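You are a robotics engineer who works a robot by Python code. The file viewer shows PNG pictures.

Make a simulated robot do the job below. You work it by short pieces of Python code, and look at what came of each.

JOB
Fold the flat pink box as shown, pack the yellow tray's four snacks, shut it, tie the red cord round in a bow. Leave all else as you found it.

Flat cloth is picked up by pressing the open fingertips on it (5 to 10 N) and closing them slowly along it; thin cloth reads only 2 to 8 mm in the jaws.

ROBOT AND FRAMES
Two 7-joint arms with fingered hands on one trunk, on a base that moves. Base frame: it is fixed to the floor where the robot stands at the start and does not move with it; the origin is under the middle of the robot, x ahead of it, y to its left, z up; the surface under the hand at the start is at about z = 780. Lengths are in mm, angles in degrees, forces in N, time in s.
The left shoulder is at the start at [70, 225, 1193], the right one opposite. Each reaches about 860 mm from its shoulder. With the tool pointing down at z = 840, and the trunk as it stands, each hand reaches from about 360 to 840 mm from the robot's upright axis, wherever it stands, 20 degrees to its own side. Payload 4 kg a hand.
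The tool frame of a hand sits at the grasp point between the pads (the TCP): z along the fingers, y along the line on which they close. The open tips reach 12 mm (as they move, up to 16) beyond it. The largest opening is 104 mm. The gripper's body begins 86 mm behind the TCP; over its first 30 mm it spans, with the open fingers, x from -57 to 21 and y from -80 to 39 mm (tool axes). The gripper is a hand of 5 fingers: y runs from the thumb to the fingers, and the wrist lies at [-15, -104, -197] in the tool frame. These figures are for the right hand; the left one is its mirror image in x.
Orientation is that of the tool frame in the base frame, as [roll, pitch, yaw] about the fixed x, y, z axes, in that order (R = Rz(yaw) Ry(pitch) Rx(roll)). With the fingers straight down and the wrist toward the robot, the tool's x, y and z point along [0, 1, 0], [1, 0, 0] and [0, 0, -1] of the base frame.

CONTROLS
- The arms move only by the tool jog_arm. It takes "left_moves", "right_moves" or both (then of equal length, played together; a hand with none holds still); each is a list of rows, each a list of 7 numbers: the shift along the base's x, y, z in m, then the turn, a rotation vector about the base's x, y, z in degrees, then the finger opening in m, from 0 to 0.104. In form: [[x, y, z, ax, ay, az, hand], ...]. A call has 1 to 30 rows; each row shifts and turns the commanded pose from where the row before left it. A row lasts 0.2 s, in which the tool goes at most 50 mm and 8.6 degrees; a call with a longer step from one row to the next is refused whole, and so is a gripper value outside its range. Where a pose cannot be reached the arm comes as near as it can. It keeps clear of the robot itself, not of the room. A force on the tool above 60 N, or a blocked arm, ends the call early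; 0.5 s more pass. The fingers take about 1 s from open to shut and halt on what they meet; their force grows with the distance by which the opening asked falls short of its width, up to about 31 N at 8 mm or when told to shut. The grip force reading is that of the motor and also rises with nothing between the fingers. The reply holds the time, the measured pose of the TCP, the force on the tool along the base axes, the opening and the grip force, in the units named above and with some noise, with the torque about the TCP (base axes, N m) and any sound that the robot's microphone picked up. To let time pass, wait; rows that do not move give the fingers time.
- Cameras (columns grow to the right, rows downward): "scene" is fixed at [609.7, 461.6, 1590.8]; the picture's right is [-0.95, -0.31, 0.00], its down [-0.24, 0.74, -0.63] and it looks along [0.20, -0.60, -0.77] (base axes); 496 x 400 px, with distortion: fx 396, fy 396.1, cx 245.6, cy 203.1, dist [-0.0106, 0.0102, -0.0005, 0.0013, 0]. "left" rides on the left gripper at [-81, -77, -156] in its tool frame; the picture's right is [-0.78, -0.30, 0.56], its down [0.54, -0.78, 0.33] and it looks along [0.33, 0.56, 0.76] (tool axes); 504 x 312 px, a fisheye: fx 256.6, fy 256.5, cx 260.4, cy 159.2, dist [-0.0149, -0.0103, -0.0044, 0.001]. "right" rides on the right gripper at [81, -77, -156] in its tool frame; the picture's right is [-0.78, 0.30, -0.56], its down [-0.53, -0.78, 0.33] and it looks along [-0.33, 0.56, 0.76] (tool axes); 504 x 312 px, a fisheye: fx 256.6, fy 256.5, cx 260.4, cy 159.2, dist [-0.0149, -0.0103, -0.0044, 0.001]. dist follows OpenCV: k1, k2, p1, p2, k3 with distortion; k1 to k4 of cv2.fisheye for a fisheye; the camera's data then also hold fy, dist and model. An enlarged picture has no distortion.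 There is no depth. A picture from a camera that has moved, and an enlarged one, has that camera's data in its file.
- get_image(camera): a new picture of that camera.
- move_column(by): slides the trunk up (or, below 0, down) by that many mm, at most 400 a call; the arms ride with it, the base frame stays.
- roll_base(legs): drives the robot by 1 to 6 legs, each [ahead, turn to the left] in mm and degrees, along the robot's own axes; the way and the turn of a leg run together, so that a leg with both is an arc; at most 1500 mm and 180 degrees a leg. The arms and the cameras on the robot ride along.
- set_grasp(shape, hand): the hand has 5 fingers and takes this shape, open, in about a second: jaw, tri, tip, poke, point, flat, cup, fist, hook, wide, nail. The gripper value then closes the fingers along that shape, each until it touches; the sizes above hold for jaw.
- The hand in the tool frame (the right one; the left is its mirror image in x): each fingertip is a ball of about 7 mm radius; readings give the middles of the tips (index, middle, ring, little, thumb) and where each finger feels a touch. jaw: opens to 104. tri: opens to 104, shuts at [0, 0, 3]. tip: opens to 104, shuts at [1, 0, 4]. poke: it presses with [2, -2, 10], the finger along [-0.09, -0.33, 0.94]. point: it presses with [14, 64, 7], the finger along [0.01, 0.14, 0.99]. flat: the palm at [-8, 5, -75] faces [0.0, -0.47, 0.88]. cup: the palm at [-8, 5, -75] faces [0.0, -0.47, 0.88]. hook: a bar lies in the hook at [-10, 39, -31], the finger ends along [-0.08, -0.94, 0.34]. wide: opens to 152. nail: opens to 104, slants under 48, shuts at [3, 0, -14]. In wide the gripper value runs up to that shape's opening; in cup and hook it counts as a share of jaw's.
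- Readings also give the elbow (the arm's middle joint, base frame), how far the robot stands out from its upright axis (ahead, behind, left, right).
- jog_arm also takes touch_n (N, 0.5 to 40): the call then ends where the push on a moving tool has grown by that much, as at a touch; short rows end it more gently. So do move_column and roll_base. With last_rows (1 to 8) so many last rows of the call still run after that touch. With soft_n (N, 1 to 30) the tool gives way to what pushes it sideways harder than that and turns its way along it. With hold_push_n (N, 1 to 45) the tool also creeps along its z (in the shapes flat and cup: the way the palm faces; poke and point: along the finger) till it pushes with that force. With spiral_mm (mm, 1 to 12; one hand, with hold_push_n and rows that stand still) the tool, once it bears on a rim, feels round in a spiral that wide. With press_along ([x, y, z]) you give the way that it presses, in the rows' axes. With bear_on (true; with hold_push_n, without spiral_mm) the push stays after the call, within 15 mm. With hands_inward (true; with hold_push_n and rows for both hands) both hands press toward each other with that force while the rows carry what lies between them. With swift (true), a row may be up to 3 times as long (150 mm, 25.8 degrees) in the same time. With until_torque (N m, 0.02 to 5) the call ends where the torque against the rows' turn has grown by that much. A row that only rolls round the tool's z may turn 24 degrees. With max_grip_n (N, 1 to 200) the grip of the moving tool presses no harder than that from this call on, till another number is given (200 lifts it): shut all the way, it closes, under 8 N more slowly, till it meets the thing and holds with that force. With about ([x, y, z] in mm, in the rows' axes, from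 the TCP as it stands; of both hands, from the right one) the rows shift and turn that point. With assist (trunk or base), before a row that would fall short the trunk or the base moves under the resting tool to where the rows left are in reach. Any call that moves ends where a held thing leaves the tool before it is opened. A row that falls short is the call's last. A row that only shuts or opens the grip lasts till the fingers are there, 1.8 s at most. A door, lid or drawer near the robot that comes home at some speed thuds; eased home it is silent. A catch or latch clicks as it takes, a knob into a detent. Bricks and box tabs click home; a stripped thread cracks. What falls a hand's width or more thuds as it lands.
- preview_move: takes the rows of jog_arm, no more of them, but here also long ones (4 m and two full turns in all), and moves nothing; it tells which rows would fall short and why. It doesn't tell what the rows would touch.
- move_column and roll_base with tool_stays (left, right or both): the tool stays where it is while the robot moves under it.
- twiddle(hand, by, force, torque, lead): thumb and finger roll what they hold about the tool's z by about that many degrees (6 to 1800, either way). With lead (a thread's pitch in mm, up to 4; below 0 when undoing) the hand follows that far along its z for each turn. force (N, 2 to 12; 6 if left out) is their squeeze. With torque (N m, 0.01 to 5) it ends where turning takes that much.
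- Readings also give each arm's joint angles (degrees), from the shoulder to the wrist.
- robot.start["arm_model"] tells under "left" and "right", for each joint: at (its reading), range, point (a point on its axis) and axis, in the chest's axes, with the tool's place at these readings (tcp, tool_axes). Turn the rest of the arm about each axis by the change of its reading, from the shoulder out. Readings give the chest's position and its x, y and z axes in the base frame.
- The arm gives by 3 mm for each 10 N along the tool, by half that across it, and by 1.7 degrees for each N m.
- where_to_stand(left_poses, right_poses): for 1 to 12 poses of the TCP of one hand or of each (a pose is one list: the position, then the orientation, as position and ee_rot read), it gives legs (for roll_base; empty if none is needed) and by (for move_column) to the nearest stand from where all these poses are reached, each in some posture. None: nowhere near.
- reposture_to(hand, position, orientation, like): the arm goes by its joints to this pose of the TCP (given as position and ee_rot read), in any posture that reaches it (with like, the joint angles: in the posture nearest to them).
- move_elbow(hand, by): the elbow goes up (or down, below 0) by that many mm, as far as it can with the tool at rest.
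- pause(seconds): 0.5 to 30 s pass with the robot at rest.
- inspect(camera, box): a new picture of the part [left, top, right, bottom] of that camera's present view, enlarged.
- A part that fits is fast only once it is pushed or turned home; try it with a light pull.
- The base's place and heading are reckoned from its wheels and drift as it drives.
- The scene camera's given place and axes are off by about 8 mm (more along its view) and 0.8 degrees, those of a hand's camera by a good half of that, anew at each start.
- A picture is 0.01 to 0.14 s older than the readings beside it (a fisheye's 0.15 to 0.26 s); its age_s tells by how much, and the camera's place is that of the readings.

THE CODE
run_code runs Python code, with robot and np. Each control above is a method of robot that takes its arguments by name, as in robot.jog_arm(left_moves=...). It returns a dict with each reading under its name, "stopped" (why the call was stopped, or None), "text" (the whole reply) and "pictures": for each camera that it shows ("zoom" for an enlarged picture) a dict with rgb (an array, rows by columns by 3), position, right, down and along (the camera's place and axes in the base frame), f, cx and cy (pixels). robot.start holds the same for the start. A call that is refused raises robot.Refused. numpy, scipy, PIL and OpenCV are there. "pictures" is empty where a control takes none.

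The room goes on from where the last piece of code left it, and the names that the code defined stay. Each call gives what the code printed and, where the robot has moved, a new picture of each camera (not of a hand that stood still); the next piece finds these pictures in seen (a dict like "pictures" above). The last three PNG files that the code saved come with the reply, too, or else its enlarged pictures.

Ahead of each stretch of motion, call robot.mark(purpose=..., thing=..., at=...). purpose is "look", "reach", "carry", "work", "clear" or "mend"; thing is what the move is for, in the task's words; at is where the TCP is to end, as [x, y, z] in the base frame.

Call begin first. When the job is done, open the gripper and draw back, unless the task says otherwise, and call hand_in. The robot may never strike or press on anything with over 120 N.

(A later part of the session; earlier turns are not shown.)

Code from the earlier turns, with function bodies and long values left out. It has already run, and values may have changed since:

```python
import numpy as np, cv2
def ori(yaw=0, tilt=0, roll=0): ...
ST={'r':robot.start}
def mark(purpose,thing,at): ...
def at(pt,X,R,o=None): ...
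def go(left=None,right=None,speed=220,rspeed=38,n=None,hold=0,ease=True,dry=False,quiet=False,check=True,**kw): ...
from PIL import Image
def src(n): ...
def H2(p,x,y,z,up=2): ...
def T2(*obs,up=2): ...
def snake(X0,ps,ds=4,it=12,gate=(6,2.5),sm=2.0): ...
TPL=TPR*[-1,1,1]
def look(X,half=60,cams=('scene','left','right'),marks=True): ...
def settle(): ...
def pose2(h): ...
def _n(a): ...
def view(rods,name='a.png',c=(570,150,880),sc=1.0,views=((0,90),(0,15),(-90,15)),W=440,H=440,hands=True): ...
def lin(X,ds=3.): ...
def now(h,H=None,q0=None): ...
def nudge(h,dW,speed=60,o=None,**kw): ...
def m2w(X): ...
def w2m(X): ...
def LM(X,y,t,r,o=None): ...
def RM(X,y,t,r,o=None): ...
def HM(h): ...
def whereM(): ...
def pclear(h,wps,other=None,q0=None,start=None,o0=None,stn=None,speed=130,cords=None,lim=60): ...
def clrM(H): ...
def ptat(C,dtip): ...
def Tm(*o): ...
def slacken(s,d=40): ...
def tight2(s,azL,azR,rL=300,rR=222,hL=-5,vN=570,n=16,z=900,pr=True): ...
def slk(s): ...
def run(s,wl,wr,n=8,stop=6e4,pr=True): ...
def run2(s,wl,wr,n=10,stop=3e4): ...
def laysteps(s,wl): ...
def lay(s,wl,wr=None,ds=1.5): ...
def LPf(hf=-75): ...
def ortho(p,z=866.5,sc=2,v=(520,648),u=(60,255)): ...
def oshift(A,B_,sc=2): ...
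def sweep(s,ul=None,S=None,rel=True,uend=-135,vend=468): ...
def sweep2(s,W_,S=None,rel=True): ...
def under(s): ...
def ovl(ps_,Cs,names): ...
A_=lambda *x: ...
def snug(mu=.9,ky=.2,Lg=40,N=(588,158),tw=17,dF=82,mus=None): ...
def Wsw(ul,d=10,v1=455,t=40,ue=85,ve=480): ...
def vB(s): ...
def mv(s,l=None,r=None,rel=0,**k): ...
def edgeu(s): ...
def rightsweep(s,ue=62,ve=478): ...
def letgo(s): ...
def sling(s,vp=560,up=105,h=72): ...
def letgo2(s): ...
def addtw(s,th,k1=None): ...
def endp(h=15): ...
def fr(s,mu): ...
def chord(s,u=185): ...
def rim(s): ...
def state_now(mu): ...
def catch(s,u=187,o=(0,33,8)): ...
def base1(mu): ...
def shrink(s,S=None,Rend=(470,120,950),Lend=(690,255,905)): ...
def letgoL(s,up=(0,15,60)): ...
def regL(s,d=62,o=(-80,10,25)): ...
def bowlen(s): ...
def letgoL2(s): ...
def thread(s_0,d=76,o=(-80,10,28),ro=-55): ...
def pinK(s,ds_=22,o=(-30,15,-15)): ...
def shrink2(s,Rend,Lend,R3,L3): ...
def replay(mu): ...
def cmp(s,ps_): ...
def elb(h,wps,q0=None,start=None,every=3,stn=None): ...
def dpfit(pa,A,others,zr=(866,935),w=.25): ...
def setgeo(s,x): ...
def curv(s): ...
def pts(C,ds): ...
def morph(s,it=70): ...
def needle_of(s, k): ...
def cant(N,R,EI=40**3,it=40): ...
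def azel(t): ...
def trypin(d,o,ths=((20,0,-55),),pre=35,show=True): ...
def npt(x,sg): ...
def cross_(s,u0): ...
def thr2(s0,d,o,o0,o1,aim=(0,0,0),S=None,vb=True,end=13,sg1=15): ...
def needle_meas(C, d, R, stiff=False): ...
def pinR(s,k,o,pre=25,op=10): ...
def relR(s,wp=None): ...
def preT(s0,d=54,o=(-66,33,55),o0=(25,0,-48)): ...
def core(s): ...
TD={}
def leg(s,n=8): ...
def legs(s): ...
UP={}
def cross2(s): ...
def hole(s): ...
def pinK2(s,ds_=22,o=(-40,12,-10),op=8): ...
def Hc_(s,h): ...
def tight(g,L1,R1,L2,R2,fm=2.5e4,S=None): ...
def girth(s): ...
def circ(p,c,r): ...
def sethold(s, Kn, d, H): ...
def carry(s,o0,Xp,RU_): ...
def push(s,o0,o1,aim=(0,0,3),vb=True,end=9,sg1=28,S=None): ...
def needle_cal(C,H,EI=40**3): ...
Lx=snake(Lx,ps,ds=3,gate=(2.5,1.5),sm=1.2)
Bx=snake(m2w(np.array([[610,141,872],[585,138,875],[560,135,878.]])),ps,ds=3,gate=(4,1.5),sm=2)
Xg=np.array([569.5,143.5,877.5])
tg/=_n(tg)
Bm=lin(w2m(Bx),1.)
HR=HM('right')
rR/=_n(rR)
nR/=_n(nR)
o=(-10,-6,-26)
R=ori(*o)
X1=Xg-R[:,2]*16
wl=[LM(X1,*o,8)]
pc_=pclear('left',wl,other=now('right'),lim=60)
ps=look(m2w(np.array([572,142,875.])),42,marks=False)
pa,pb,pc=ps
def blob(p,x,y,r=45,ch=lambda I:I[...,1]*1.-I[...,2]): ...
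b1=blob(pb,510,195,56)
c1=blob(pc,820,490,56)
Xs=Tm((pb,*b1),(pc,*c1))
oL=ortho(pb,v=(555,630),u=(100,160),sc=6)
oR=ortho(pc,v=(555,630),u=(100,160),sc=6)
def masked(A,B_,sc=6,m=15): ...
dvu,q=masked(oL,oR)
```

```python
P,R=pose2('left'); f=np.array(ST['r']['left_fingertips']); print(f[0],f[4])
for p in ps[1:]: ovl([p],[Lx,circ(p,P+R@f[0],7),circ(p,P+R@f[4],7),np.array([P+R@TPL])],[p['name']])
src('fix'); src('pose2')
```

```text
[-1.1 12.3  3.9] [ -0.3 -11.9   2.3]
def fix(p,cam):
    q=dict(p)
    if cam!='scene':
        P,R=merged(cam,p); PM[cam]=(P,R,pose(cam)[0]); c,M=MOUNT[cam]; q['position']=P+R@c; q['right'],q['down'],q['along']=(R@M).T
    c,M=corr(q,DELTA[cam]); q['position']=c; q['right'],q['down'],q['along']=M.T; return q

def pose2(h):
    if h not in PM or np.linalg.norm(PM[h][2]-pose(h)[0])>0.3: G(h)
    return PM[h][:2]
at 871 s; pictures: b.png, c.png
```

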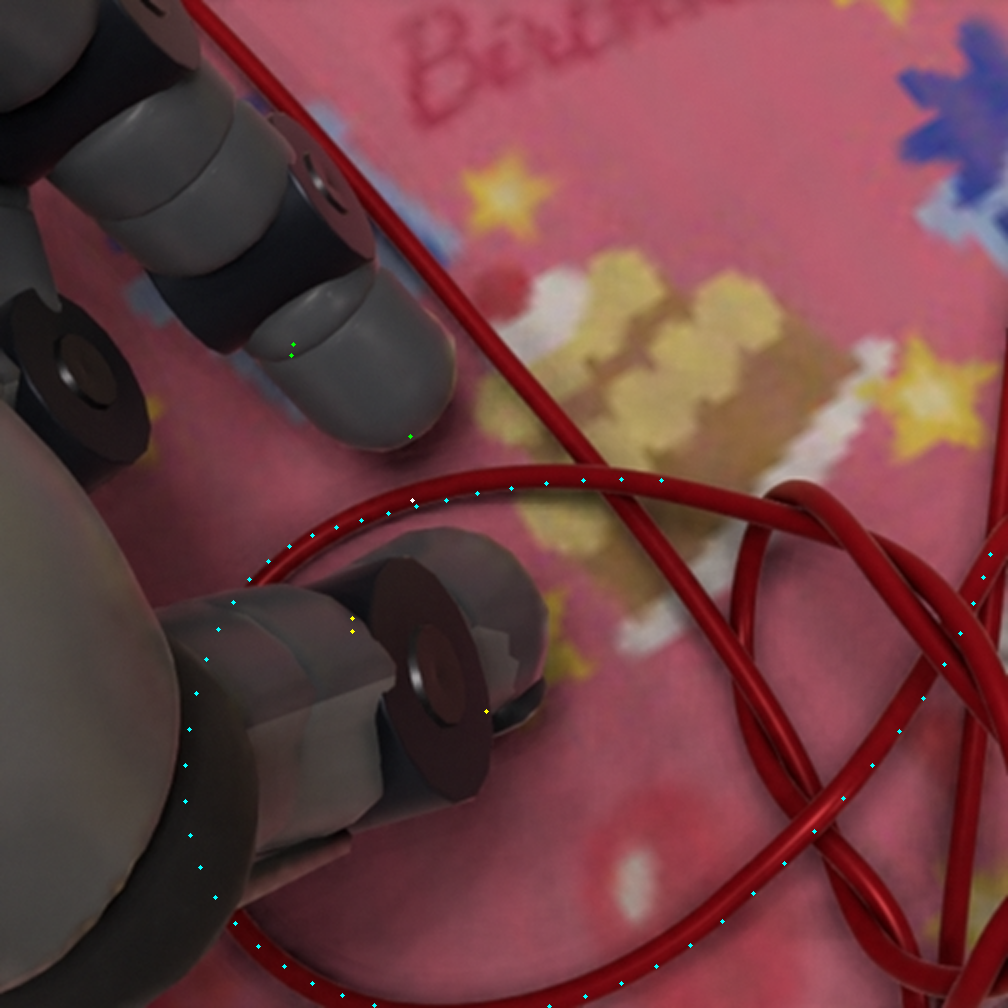

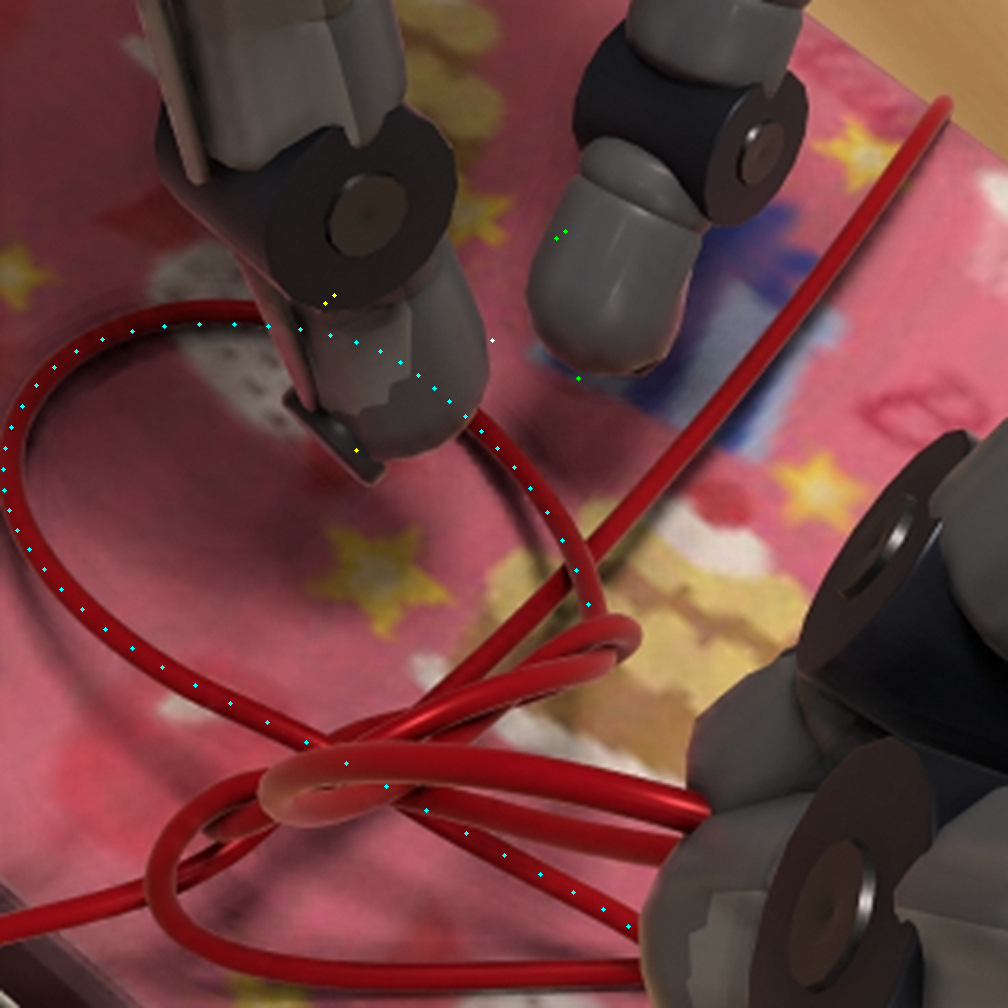

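```python
def circ(p,c,r):
    a_=np.linspace(0,2*np.pi,40); a=c-p['position']; a/=_n(a); e1=np.cross(a,[0,0,1.]); e1/=_n(e1); e2=np.cross(a,e1); return c+r*(np.cos(a_)[:,None]*e1+np.sin(a_)[:,None]*e2)
src('merged'); src('Z')
for i in range(4):
    q=look(m2w(np.array([572,142,875.])),42,cams=('left','right'),marks=False)
    print([ (w2m(p['position']).round(2).tolist(),p['along'].round(4).tolist()) for p in q])
P,R=pose2('left')
for p in q: ovl([p],[Lx,circ(p,P+R@f[0],7),circ(p,P+R@f[4],7),np.array([P+R@TPL])],[p['name']])
```

```text
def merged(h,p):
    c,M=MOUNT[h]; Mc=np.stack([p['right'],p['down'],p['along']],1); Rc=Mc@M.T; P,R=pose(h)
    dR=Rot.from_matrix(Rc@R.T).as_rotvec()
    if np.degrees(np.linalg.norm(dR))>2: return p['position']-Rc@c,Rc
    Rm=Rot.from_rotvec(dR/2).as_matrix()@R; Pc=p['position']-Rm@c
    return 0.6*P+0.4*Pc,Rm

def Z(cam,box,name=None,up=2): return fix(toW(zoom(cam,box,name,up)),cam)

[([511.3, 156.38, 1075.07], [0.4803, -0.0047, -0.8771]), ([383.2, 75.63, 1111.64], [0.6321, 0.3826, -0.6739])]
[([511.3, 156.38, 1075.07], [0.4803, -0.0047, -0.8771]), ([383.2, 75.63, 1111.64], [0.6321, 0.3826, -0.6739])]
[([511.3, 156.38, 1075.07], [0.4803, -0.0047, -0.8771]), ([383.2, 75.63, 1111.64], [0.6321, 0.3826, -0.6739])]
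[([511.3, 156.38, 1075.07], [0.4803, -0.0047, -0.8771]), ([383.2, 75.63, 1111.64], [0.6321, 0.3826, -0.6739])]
at 871 s; pictures: b.png, c.png
```

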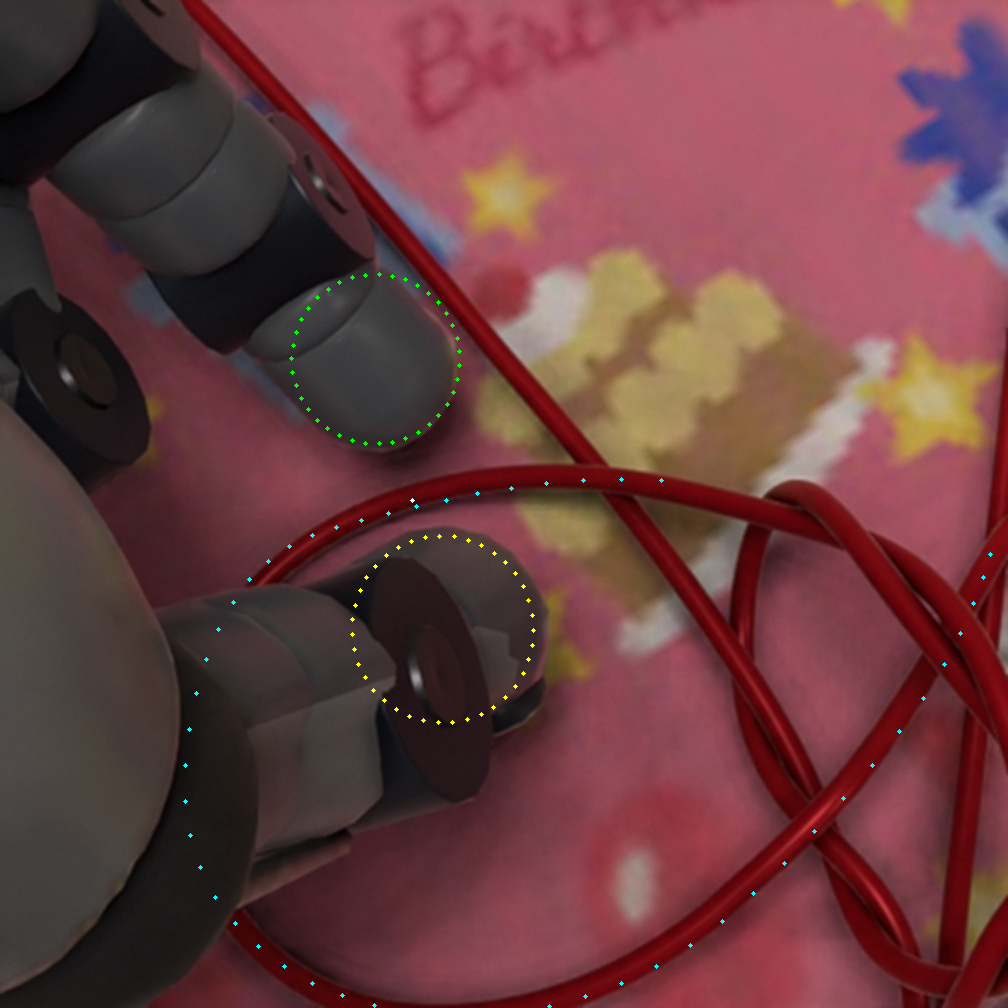

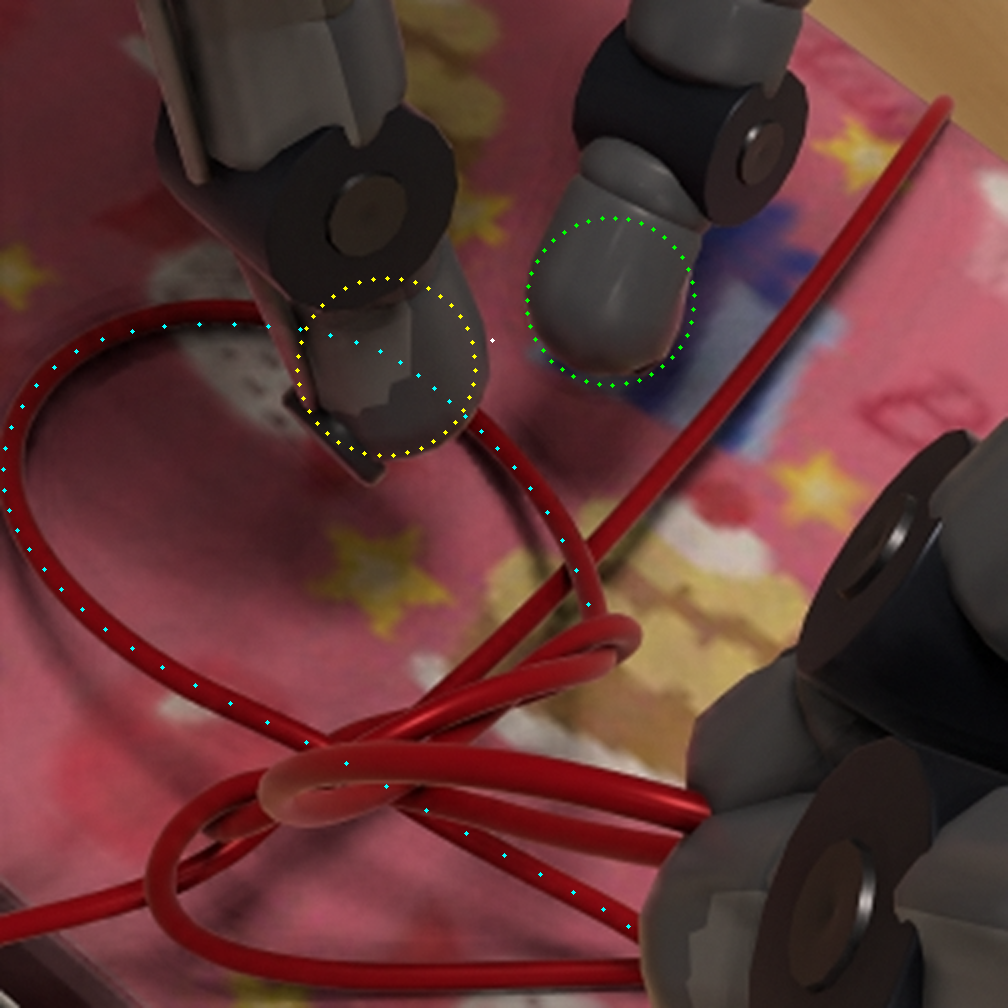

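```python
def shiftcam(p,X,duv):
    # move the camera so that X's picture moves by duv (pixels of the doubled picture)
    q=dict(p); sc=_n(X-p['position'])/p['f']/2; q['position']=p['position']-(p['right']*duv[0]+p['down']*duv[1])*sc; return q
Xf=P+R@TPL
qb=shiftcam(q[0],Xf,(1.5,2.5)); qc=shiftcam(q[1],Xf,(1.5,-6))
print('star',w2m(T2((qb,*b1),(qc,*c1))[0]).round(1))
Lb=[(830,525),(750,508),(660,487),(560,475),(470,480),(390,503),(320,535),(258,582)]
Lc=[(596,620),(590,580),(570,535),(530,478),(478,420),(400,355),(330,322),(260,310),(180,312)]
Ly=dpfit(qb,Lb,[(qc,Lc)],zr=(866,905),w=.05); print(w2m(Ly)[::2].round(1))
Ly=snake(Ly,[qb,qc],ds=3,gate=(2,1.5),sm=1.2); print(w2m(Ly).round(1))
By=snake(Bx,[qb,qc],ds=3,gate=(3,1.5),sm=2); print(w2m(By)[::3].round(1))
ovl([qb,qc],[Ly,By],['b.png','c.png'])
```

```text
star [598.1 125.9 868.8]
[[549.5 123.9 897.5]
 [553.2 125.7 892.5]
 [556.9 127.8 889. ]
 [560.5 130.1 886. ]
 [564.2 132.7 883. ]
 [567.7 135.6 880. ]
 [571.  138.8 877. ]
 [573.9 142.5 874.5]
 [575.9 146.5 873. ]
 [577.1 150.8 872.5]
 [578.1 155.2 871.5]
 [578.3 159.6 871. ]
 [577.8 164.  870.5]]
len 62 seen [22 18] of 22 rms [0.12 0.09]
[[549.3 123.5 897.2]
 [550.9 124.4 894.9]
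 [552.6 125.4 892.7]
 [554.5 126.4 890.6]
 [556.4 127.5 888.7]
 [558.4 128.6 886.9]
 [560.4 129.8 885.2]
 [562.5 131.2 883.6]
 [564.5 132.7 882. ]
 [566.5 134.3 880.5]
 [568.4 136.1 879. ]
 [570.2 138.1 877.6]
 [571.8 140.1 876.4]
 [573.4 142.3 875.2]
 [574.7 144.7 874.1]
 [575.9 147.1 873.2]
 [576.9 149.7 872.4]
 [577.6 152.4 871.6]
 [578.2 155.1 871. ]
 [578.5 158.  870.4]
 [578.7 161.  869.8]
 [578.6 164.  869.4]]
len 51 seen [18 18] of 18 rms [0.12 0.09]
[[610.5 138.4 874.7]
 [601.5 137.4 874.1]
 [592.5 136.3 874.1]
 [583.4 135.4 874.6]
 [574.5 134.5 875.5]
 [565.7 133.8 876.5]]
at 871 s; pictures: b.png, c.png
```

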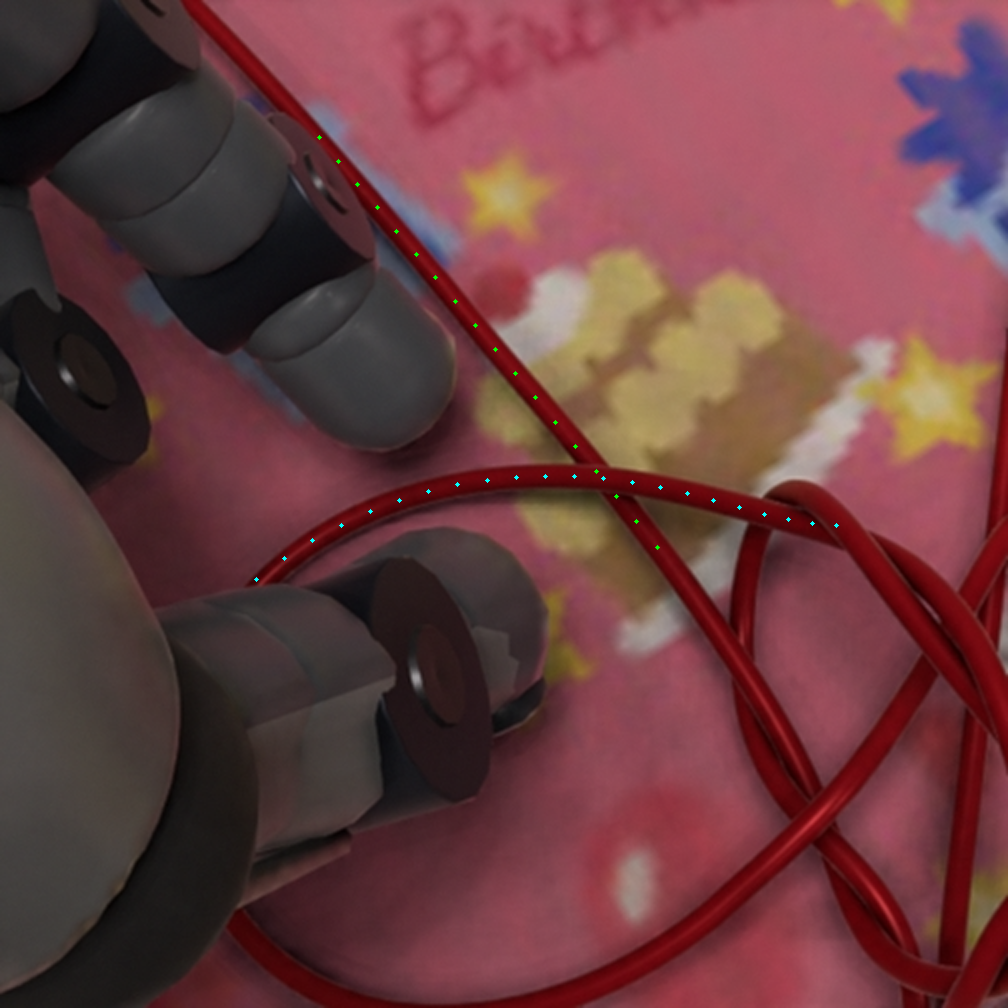

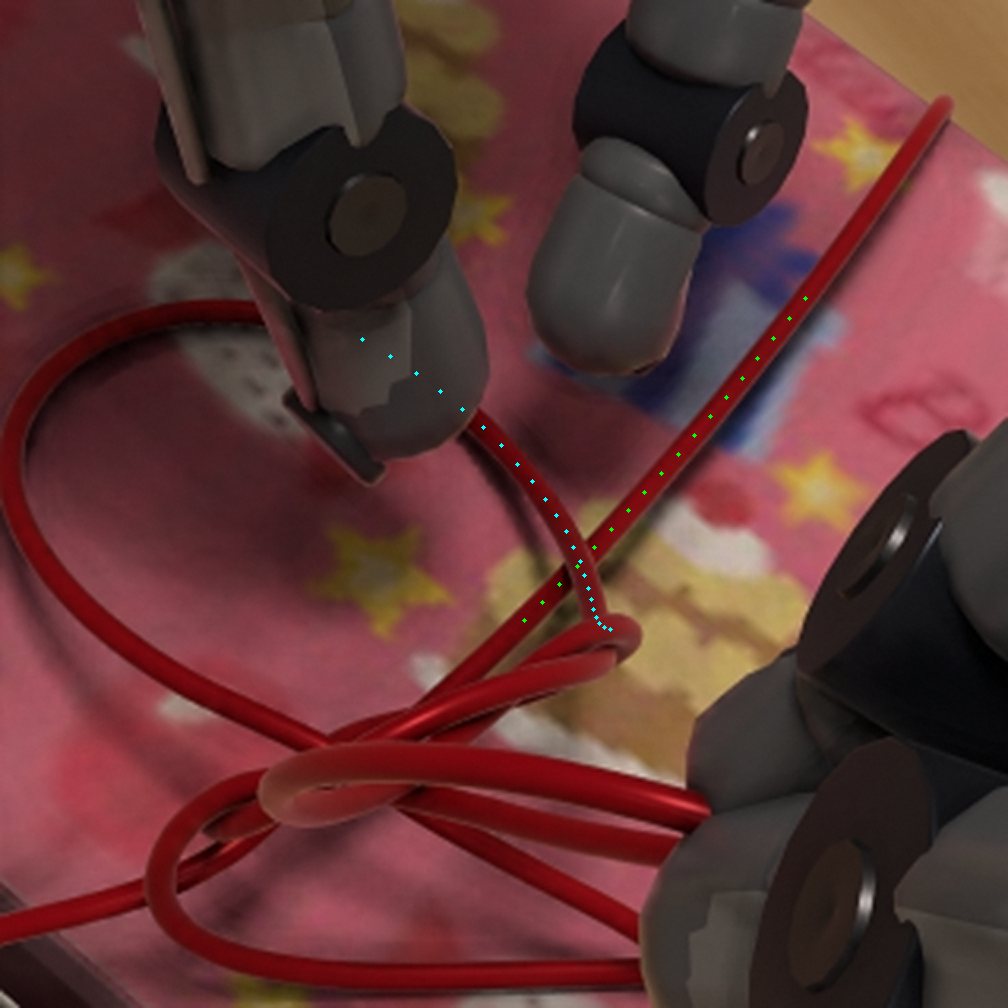

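```python
def legq(s):
    c,K_,d=leg(s); Bd=K_[120:int(c-95)]; out=[]
    for k in(9,12,15,18,21,24): X=K_[c+k]; out.append('%s F%.0f B%.0f'%(X.round().astype(int).tolist(),d[c+k],_n(Bd-X).min()))
    return ' | '.join(out)
for mu in(.5,.7):
    e=TD['n',mu][1].cp(); e.H.pop('left'); print(mu,'now',legq(e))
    for nm,wp in {'L20':(497,112,966),'L35':(497,127,968),'L20up':(500,112,976),'L35up':(500,127,980),'L20f':(480,114,958),'L35f':(478,130,960),'L50f':(478,145,960)}.items():
        u=mv(e,r=[(wp,25,14,20)],rel=30); UP[mu,nm]=u; print('  ',nm,core(u),girth(u),round(u.F['right']),'\n       ',legq(u))
view([UP[.7,k] for k in('L20','L35up','L50f')],'a.png',c=(540,140,890),sc=2.5,H=330,views=((0,90),(0,5),(-90,5)))
```

```text
0.5 now [568, 135, 881] F9 B3 | [570, 137, 879] F12 B4 | [571, 139, 878] F15 B5 | [573, 141, 876] F18 B8 | [574, 143, 875] F20 B10 | [575, 146, 874] F23 B13
   L20 core [546. 131. 886.] ext [36.  4. 35.] Ktail 51 (16 off) Ftail 97 20 402 
        [569, 136, 880] F9 B3 | [571, 137, 878] F12 B3 | [572, 139, 876] F15 B5 | [574, 141, 875] F18 B8 | [575, 144, 874] F20 B10 | [576, 146, 872] F23 B13
   L35 core [546. 136. 886.] ext [34.  7. 35.] Ktail 54 (17 off) Ftail 97 20 431 
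        [569, 140, 880] F10 B3 | [571, 141, 878] F12 B3 | [573, 143, 877] F15 B5 | [575, 145, 875] F18 B7 | [576, 147, 874] F21 B10 | [577, 150, 873] F24 B12
   L20up core [546. 132. 892.] ext [35.  4. 36.] Ktail 51 (17 off) Ftail 96 20 740 
        [568, 137, 884] F10 B3 | [570, 139, 882] F13 B3 | [572, 141, 880] F15 B5 | [573, 143, 878] F18 B7 | [574, 145, 877] F21 B10 | [575, 147, 875] F24 B12
   L35up core [546. 136. 894.] ext [33.  5. 36.] Ktail 53 (18 off) Ftail 96 20 726 
        [569, 140, 886] F10 B3 | [570, 142, 884] F13 B3 | [572, 143, 882] F15 B5 | [573, 145, 880] F18 B8 | [575, 147, 879] F21 B10 | [576, 150, 877] F24 B12
   L20f core [544. 132. 887.] ext [34.  4. 34.] Ktail 52 (16 off) Ftail 96 20 402 
        [567, 136, 881] F9 B3 | [569, 138, 880] F12 B3 | [571, 140, 878] F15 B5 | [572, 142, 877] F17 B7 | [574, 144, 875] F20 B10 | [575, 147, 874] F23 B12
   L35f core [543. 138. 887.] ext [34.  7. 34.] Ktail 55 (17 off) Ftail 96 20 468 
        [567, 141, 882] F9 B3 | [569, 143, 881] F12 B3 | [571, 144, 879] F14 B5 | [572, 146, 878] F17 B7 | [574, 148, 876] F20 B9 | [575, 151, 875] F23 B11
   L50f core [543. 142. 886.] ext [34. 10. 34.] Ktail 56 (18 off) Ftail 96 20 463 
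        [567, 145, 882] F9 B3 | [569, 146, 880] F12 B3 | [571, 148, 879] F15 B5 | [573, 150, 877] F18 B7 | [575, 151, 876] F20 B9 | [576, 154, 875] F23 B11
0.7 now [567, 137, 885] F10 B5 | [568, 139, 883] F13 B5 | [570, 141, 881] F15 B6 | [571, 143, 880] F18 B7 | [572, 145, 878] F21 B10 | [573, 148, 877] F24 B12
   L20 core [544. 132. 889.] ext [36.  5. 33.] Ktail 53 (16 off) Ftail 101 20 457 
        [568, 137, 883] F10 B4 | [570, 139, 881] F13 B4 | [571, 141, 879] F15 B5 | [573, 143, 878] F18 B7 | [574, 145, 876] F21 B10 | [575, 148, 875] F24 B12
   L35 core [545. 134. 888.] ext [36.  7. 33.] Ktail 55 (17 off) Ftail 100 20 436 
        [568, 138, 883] F10 B4 | [570, 140, 881] F12 B4 | [572, 141, 879] F15 B5 | [573, 143, 877] F18 B7 | [575, 146, 876] F21 B9 | [575, 148, 874] F23 B12
   L20up core [543. 133. 894.] ext [36.  3. 34.] Ktail 55 (16 off) Ftail 99 20 936 
        [566, 139, 888] F9 B4 | [568, 140, 886] F12 B4 | [570, 142, 884] F15 B5 | [571, 144, 882] F17 B7 | [572, 146, 880] F20 B9 | [573, 148, 879] F23 B11
   L35up core [544. 137. 896.] ext [35.  5. 33.] Ktail 54 (17 off) Ftail 100 20 931 
        [567, 141, 888] F10 B4 | [569, 142, 886] F12 B3 | [571, 144, 884] F15 B4 | [572, 146, 883] F18 B6 | [573, 148, 881] F20 B8 | [574, 150, 879] F23 B11
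   L20f core [543. 133. 889.] ext [36.  4. 32.] Ktail 53 (16 off) Ftail 100 20 452 
        [567, 138, 884] F10 B4 | [568, 140, 882] F12 B4 | [570, 141, 881] F15 B6 | [571, 144, 879] F18 B7 | [573, 146, 878] F21 B10 | [574, 148, 876] F23 B12
   L35f core [543. 136. 889.] ext [36.  7. 31.] Ktail 56 (16 off) Ftail 99 20 473 
        [566, 140, 884] F10 B4 | [568, 141, 883] F12 B4 | [570, 143, 881] F15 B5 | [572, 145, 879] F18 B7 | [573, 147, 878] F21 B10 | [574, 149, 876] F24 B12
   L50f core [542. 142. 887.] ext [34.  9. 32.] Ktail 57 (17 off) Ftail 99 20 522 
        [566, 145, 883] F10 B3 | [568, 146, 881] F13 B4 | [570, 148, 879] F15 B5 | [572, 150, 878] F18 B7 | [573, 152, 876] F21 B10 | [574, 154, 875] F24 B12
at 871 s; pictures: a.png
```

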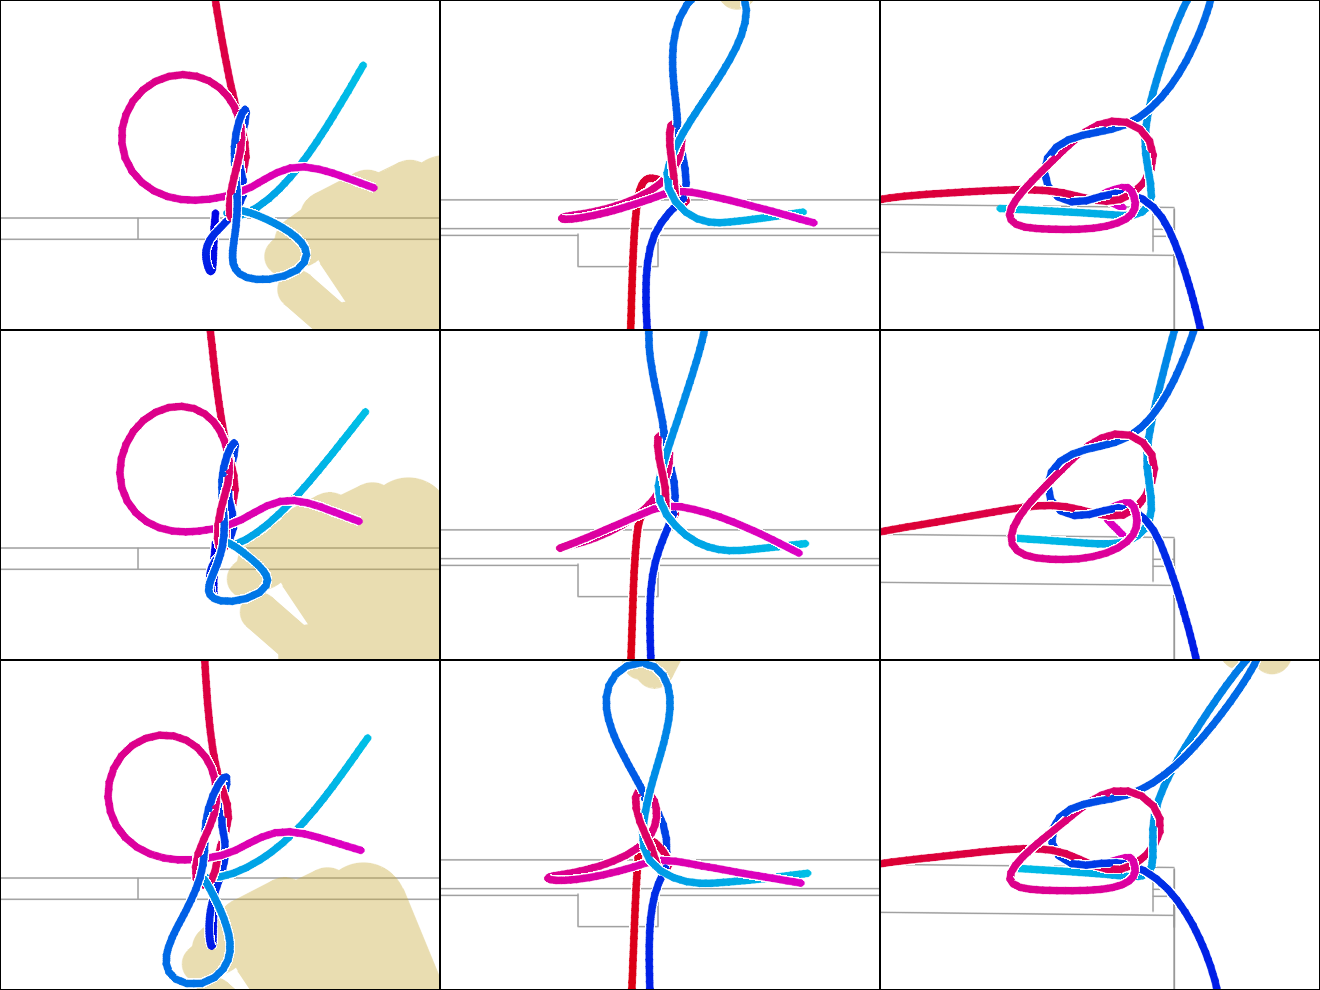

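```python
for mu in(.5,.7,.9):
    e=TD['n',mu][1].cp(); e.H.pop('left')
    for wp in [(500,104,976),(501,104,981),(502,104,986),(502,104,991)]:
        u=mv(e,r=[(wp,25,14,20)],rel=30); UP[mu,wp]=u; print(mu,wp,core(u),girth(u),round(u.F['right']),'\n       ',legq(u)[78:])
print(pclear('right',[RM((501,104,982),25,14,20)],other=now('left')))
```

```text
0.5 (500, 104, 976) core [545. 131. 893.] ext [35.  6. 36.] Ktail 50 (17 off) Ftail 96 20 927 
        2, 143, 879] F18 B7 | [574, 145, 877] F21 B10 | [575, 147, 876] F24 B12
0.5 (501, 104, 981) core [546. 131. 897.] ext [33.  6. 37.] Ktail 49 (17 off) Ftail 95 20 873 
        2, 143, 882] F18 B8 | [573, 145, 880] F20 B10 | [574, 147, 878] F23 B13
0.5 (502, 104, 986) core [545. 130. 898.] ext [33.  7. 37.] Ktail 48 (16 off) Ftail 91 20 888 
        , 142, 883] F17 B8 | [571, 144, 881] F20 B10 | [572, 146, 879] F23 B12
0.5 (502, 104, 991) core [544. 130. 900.] ext [32.  7. 37.] Ktail 48 (16 off) Ftail 89 20 946 
        , 141, 885] F17 B7 | [570, 143, 883] F20 B10 | [571, 145, 882] F22 B12
0.7 (500, 104, 976) core [543. 132. 895.] ext [36.  4. 34.] Ktail 54 (13 off) Ftail 99 20 1196 
        1, 144, 882] F18 B7 | [572, 147, 880] F21 B9 | [573, 149, 879] F24 B12
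0.7 (501, 104, 981) core [543. 132. 898.] ext [36.  5. 35.] Ktail 53 (13 off) Ftail 98 20 1506 
        9, 145, 884] F18 B7 | [570, 147, 883] F21 B9 | [572, 149, 881] F23 B12
0.7 (502, 104, 986) core [542. 132. 901.] ext [34.  6. 36.] Ktail 52 (14 off) Ftail 95 21 1153 
        7, 143, 886] F17 B6 | [569, 145, 884] F20 B9 | [570, 147, 882] F23 B11
0.7 (502, 104, 991) core [542. 131. 902.] ext [32.  8. 37.] Ktail 52 (14 off) Ftail 92 20 1295 
        , 143, 887] F17 B6 | [568, 145, 885] F20 B9 | [569, 147, 883] F23 B11
0.9 (500, 104, 976) core [541. 128. 895.] ext [36.  8. 34.] Ktail 56 (11 off) Ftail 102 21 1477 
        67, 143, 885] F17 B11 | [568, 145, 883] F20 B12 | [569, 147, 881] F23 B14
0.9 (501, 104, 981) core [539. 126. 898.] ext [36.  8. 34.] Ktail 55 (11 off) Ftail 101 21 1494 
        , 141, 886] F17 B9 | [566, 143, 885] F20 B11 | [567, 145, 883] F23 B13
0.9 (502, 104, 986) core [538. 126. 899.] ext [34.  7. 36.] Ktail 54 (11 off) Ftail 98 21 1737 
        , 139, 887] F17 B8 | [565, 141, 885] F20 B10 | [566, 144, 883] F22 B12
0.9 (502, 104, 991) core [538. 126. 900.] ext [34.  6. 37.] Ktail 54 (11 off) Ftail 95 21 2274 
        , 139, 887] F17 B8 | [564, 141, 885] F19 B9 | [565, 143, 883] F22 B11
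({'other': (43, 'index/cam')}, array([ 59.,  51., -78., 126.,  32., -49.,  71.]), array([ 415., -360., 1136.]))
at 871 s; pictures: none, as the robot has not moved
```

```python
wr=[RM((501,101,981),25,14,20)]
mark('work','red cord: hold the knot up',m2w(np.array([501,101,981.])))
go(None,wr,speed=30,rspeed=10,max_grip_n=4); settle(); whereM()
q=look(m2w(np.array([566,140,882.])),42,cams=('left','right'),marks=False)
P,R=pose2('left'); f=np.array(ST['r']['left_fingertips']); print(f[0],f[4])
for p in q: ovl([p],[Ly,circ(p,P+R@f[0],7),circ(p,P+R@f[4],7.5),np.array([P+R@TPL])],[p['name']])
```

```text
R [513.3  95.  985.6] ytr [39.5 13.6 19.9] F [ 0.3  0.4 -0.2] w 0.0 g 4.2 el [ 412 -361 1137] q [ 59  51 -77 126  33 -49  71]
L pinch(M) [570.  149.4 891. ] ytr [-11.  -6. -26.]
R pinch(M) [499.8 100.9 981.5] ytr [25. 14. 20.]
[-1.1 12.3  3.9] [ -0.3 -11.9   2.3]
at 873 s; pictures: scene, right, b.png, c.png
```

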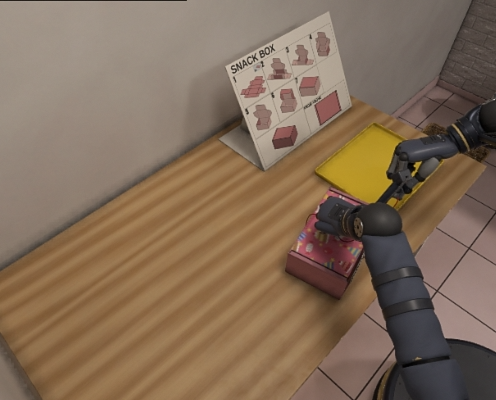

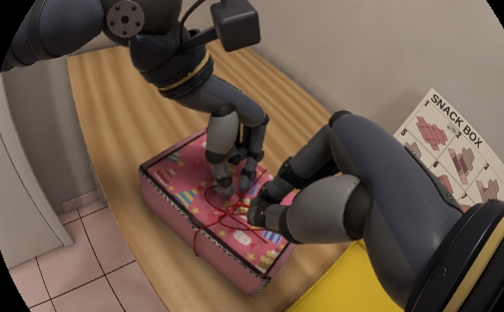

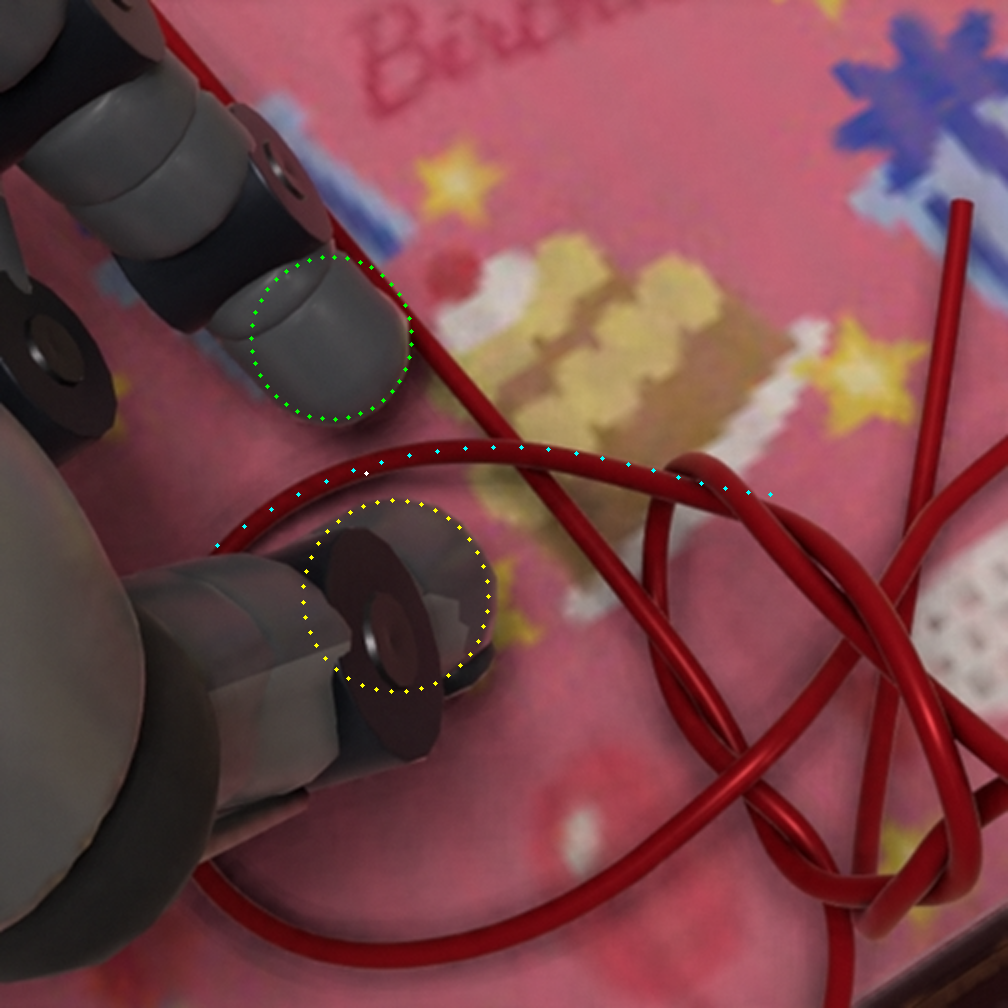

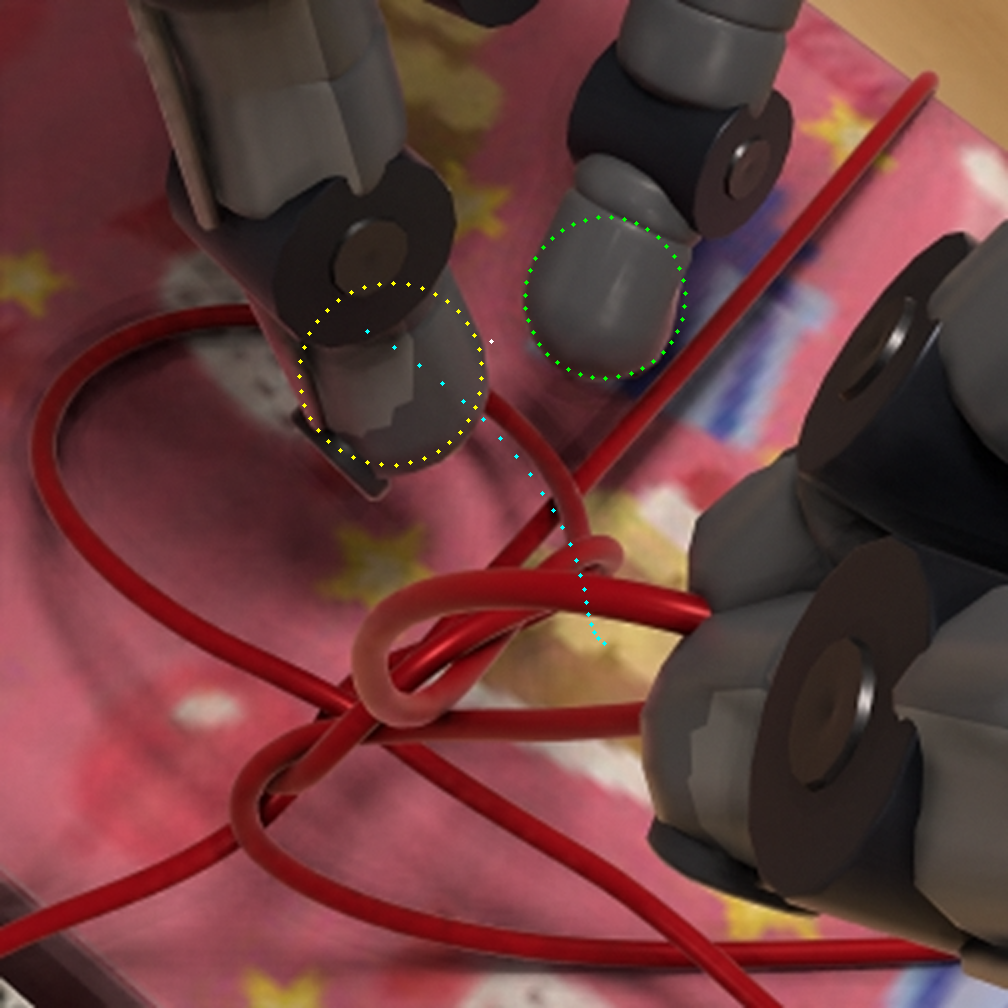

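```python
Xf=P+R@TPL
qb=shiftcam(q[0],Xf,(1.5,2.5)); qc=shiftcam(q[1],Xf,(0,2))
Lb=[(735,505),(660,480),(580,462),(500,450),(420,452),(340,478),(270,517),(225,550)]
Lc=[(575,550),(572,505),(550,465),(520,428),(490,400),(420,355),(330,322),(240,315),(150,325)]
Ly=dpfit(qb,Lb,[(qc,Lc)],zr=(866,905),w=.05)
Ly=snake(Ly,[qb,qc],ds=3,gate=(2,1.5),sm=1.2)
By=snake(m2w(w2m(By)+[0,3,5]),[qb,qc],ds=3,gate=(5,1.5),sm=2); Bm=lin(w2m(By),.5); print(w2m(By)[::3].round(1))
for X in w2m(Ly): print(X.round(1),'band %.1f'%_n(Bm-X).min())
print('star',w2m(T2((qb,520,600),(qc,380,568))[0]).round(1), 'balloon',w2m(T2((qb,582,840),(qc,205,709))[0]).round(1))
ovl([qb,qc],[Ly,By],['b.png','c.png'])
```

```text
len 61 seen [21 16] of 21 rms [0.11 0.12]
len 51 seen [18 18] of 18 rms [0.25 0.12]
[[610.9 140.6 877.8]
 [601.8 139.9 878.3]
 [592.4 139.1 879.1]
 [583.2 138.4 880.2]
 [574.3 137.8 881.5]
 [565.8 137.1 883.2]]
[549.4 128.  905.6] band 25.2
[551.3 129.2 903.3] band 22.1
[553.2 130.4 901.2] band 19.1
[555.2 131.4 899.1] band 16.3
[557.2 132.5 897.1] band 13.6
[559.1 133.5 895.2] band 11.1
[561.1 134.6 893.2] band 8.9
[563.  135.8 891.3] band 7.3
[564.8 137.  889.4] band 5.8
[566.6 138.3 887.5] band 4.6
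[568.3 139.8 885.7] band 3.9
[570.  141.4 883.8] band 4.2
[571.6 143.2 881.9] band 5.6
[573.1 145.  880.1] band 7.5
[574.5 147.1 878.2] band 9.8
[575.8 149.2 876.3] band 12.3
[576.9 151.4 874.3] band 14.9
[577.8 153.7 872.3] band 17.7
[578.6 156.  870.3] band 20.7
[579.2 158.5 868.2] band 23.7
[579.6 161.  866. ] band 26.9
star [557.2 144.4 875.3] balloon [539.6 149.1 867.4]
at 873 s; pictures: b.png, c.png
```

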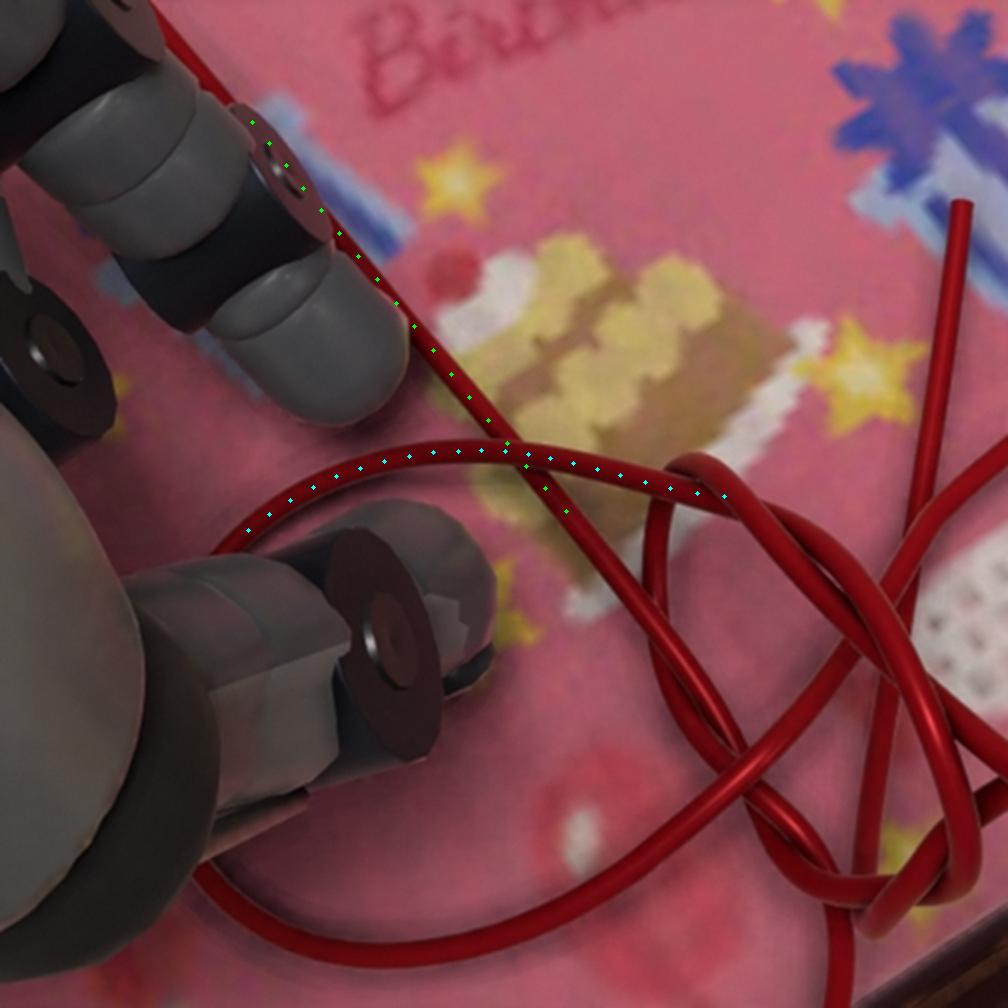

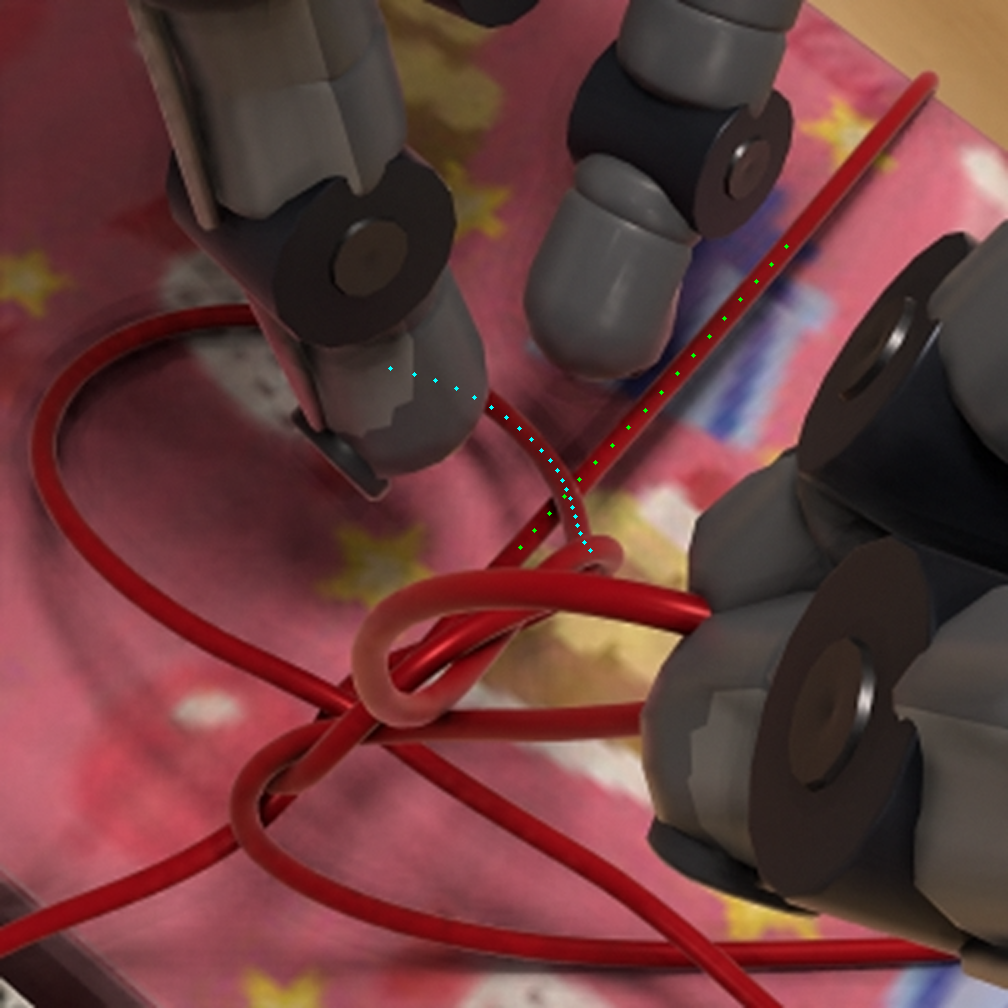

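```python
Cm=np.r_[w2m(Ly)[:13],[[573.0,145.1,880.3],[574.3,147.3,878.7],[575.5,149.8,877.1],[576.5,152.5,875.6]]]
Xc=np.array([573.6,146.2,879.5]); P,R=pose2('left'); f=np.array(ST['r']['left_fingertips']); m=P+R@(0.25*(f[0]+f[4])+0.5*TPL)
tW=m2w(Cm[-2])-m2w(Cm[-5]); tW/=_n(tW); nrm=np.cross(tW,R[:,1]); nrm/=_n(nrm); nrm*=np.sign(nrm@R[:,2]); d=m2w(Xc)+nrm*1.0-m; print(d.round(1),(tW@R).round(2))
mark('reach','red cord: left loop',m2w(Xc))
nudge('left',d,speed=25,o=8); whereM()
q=look(m2w(np.array([570,143,881.])),32,cams=('left','right'),marks=False)
P,R=pose2('left'); f=np.array(ST['r']['left_fingertips']); print(f[0],f[4],ST['r']['left_ft_force'])
for p in q: ovl([p],[m2w(Cm),circ(p,P+R@f[0],7),circ(p,P+R@f[4],7.5),np.array([P+R@TPL])],[p['name']])
```

```text
[  3.7  -2.8 -12.6] [0.95 0.3  0.1 ]
  >>  left_touch: [[3.3, 12.2, 11.5], -, -, -, -]
L pinch(M) [573.7 145.7 877.9] ytr [-11.  -6. -26.]
R pinch(M) [499.8 100.9 981.5] ytr [25. 14. 20.]
[-1.  11.3  3.8] [ -0.3 -11.9   2.3] [0.5, 0.3, 1.1]
at 875 s; pictures: scene, left, b.png, c.png
```

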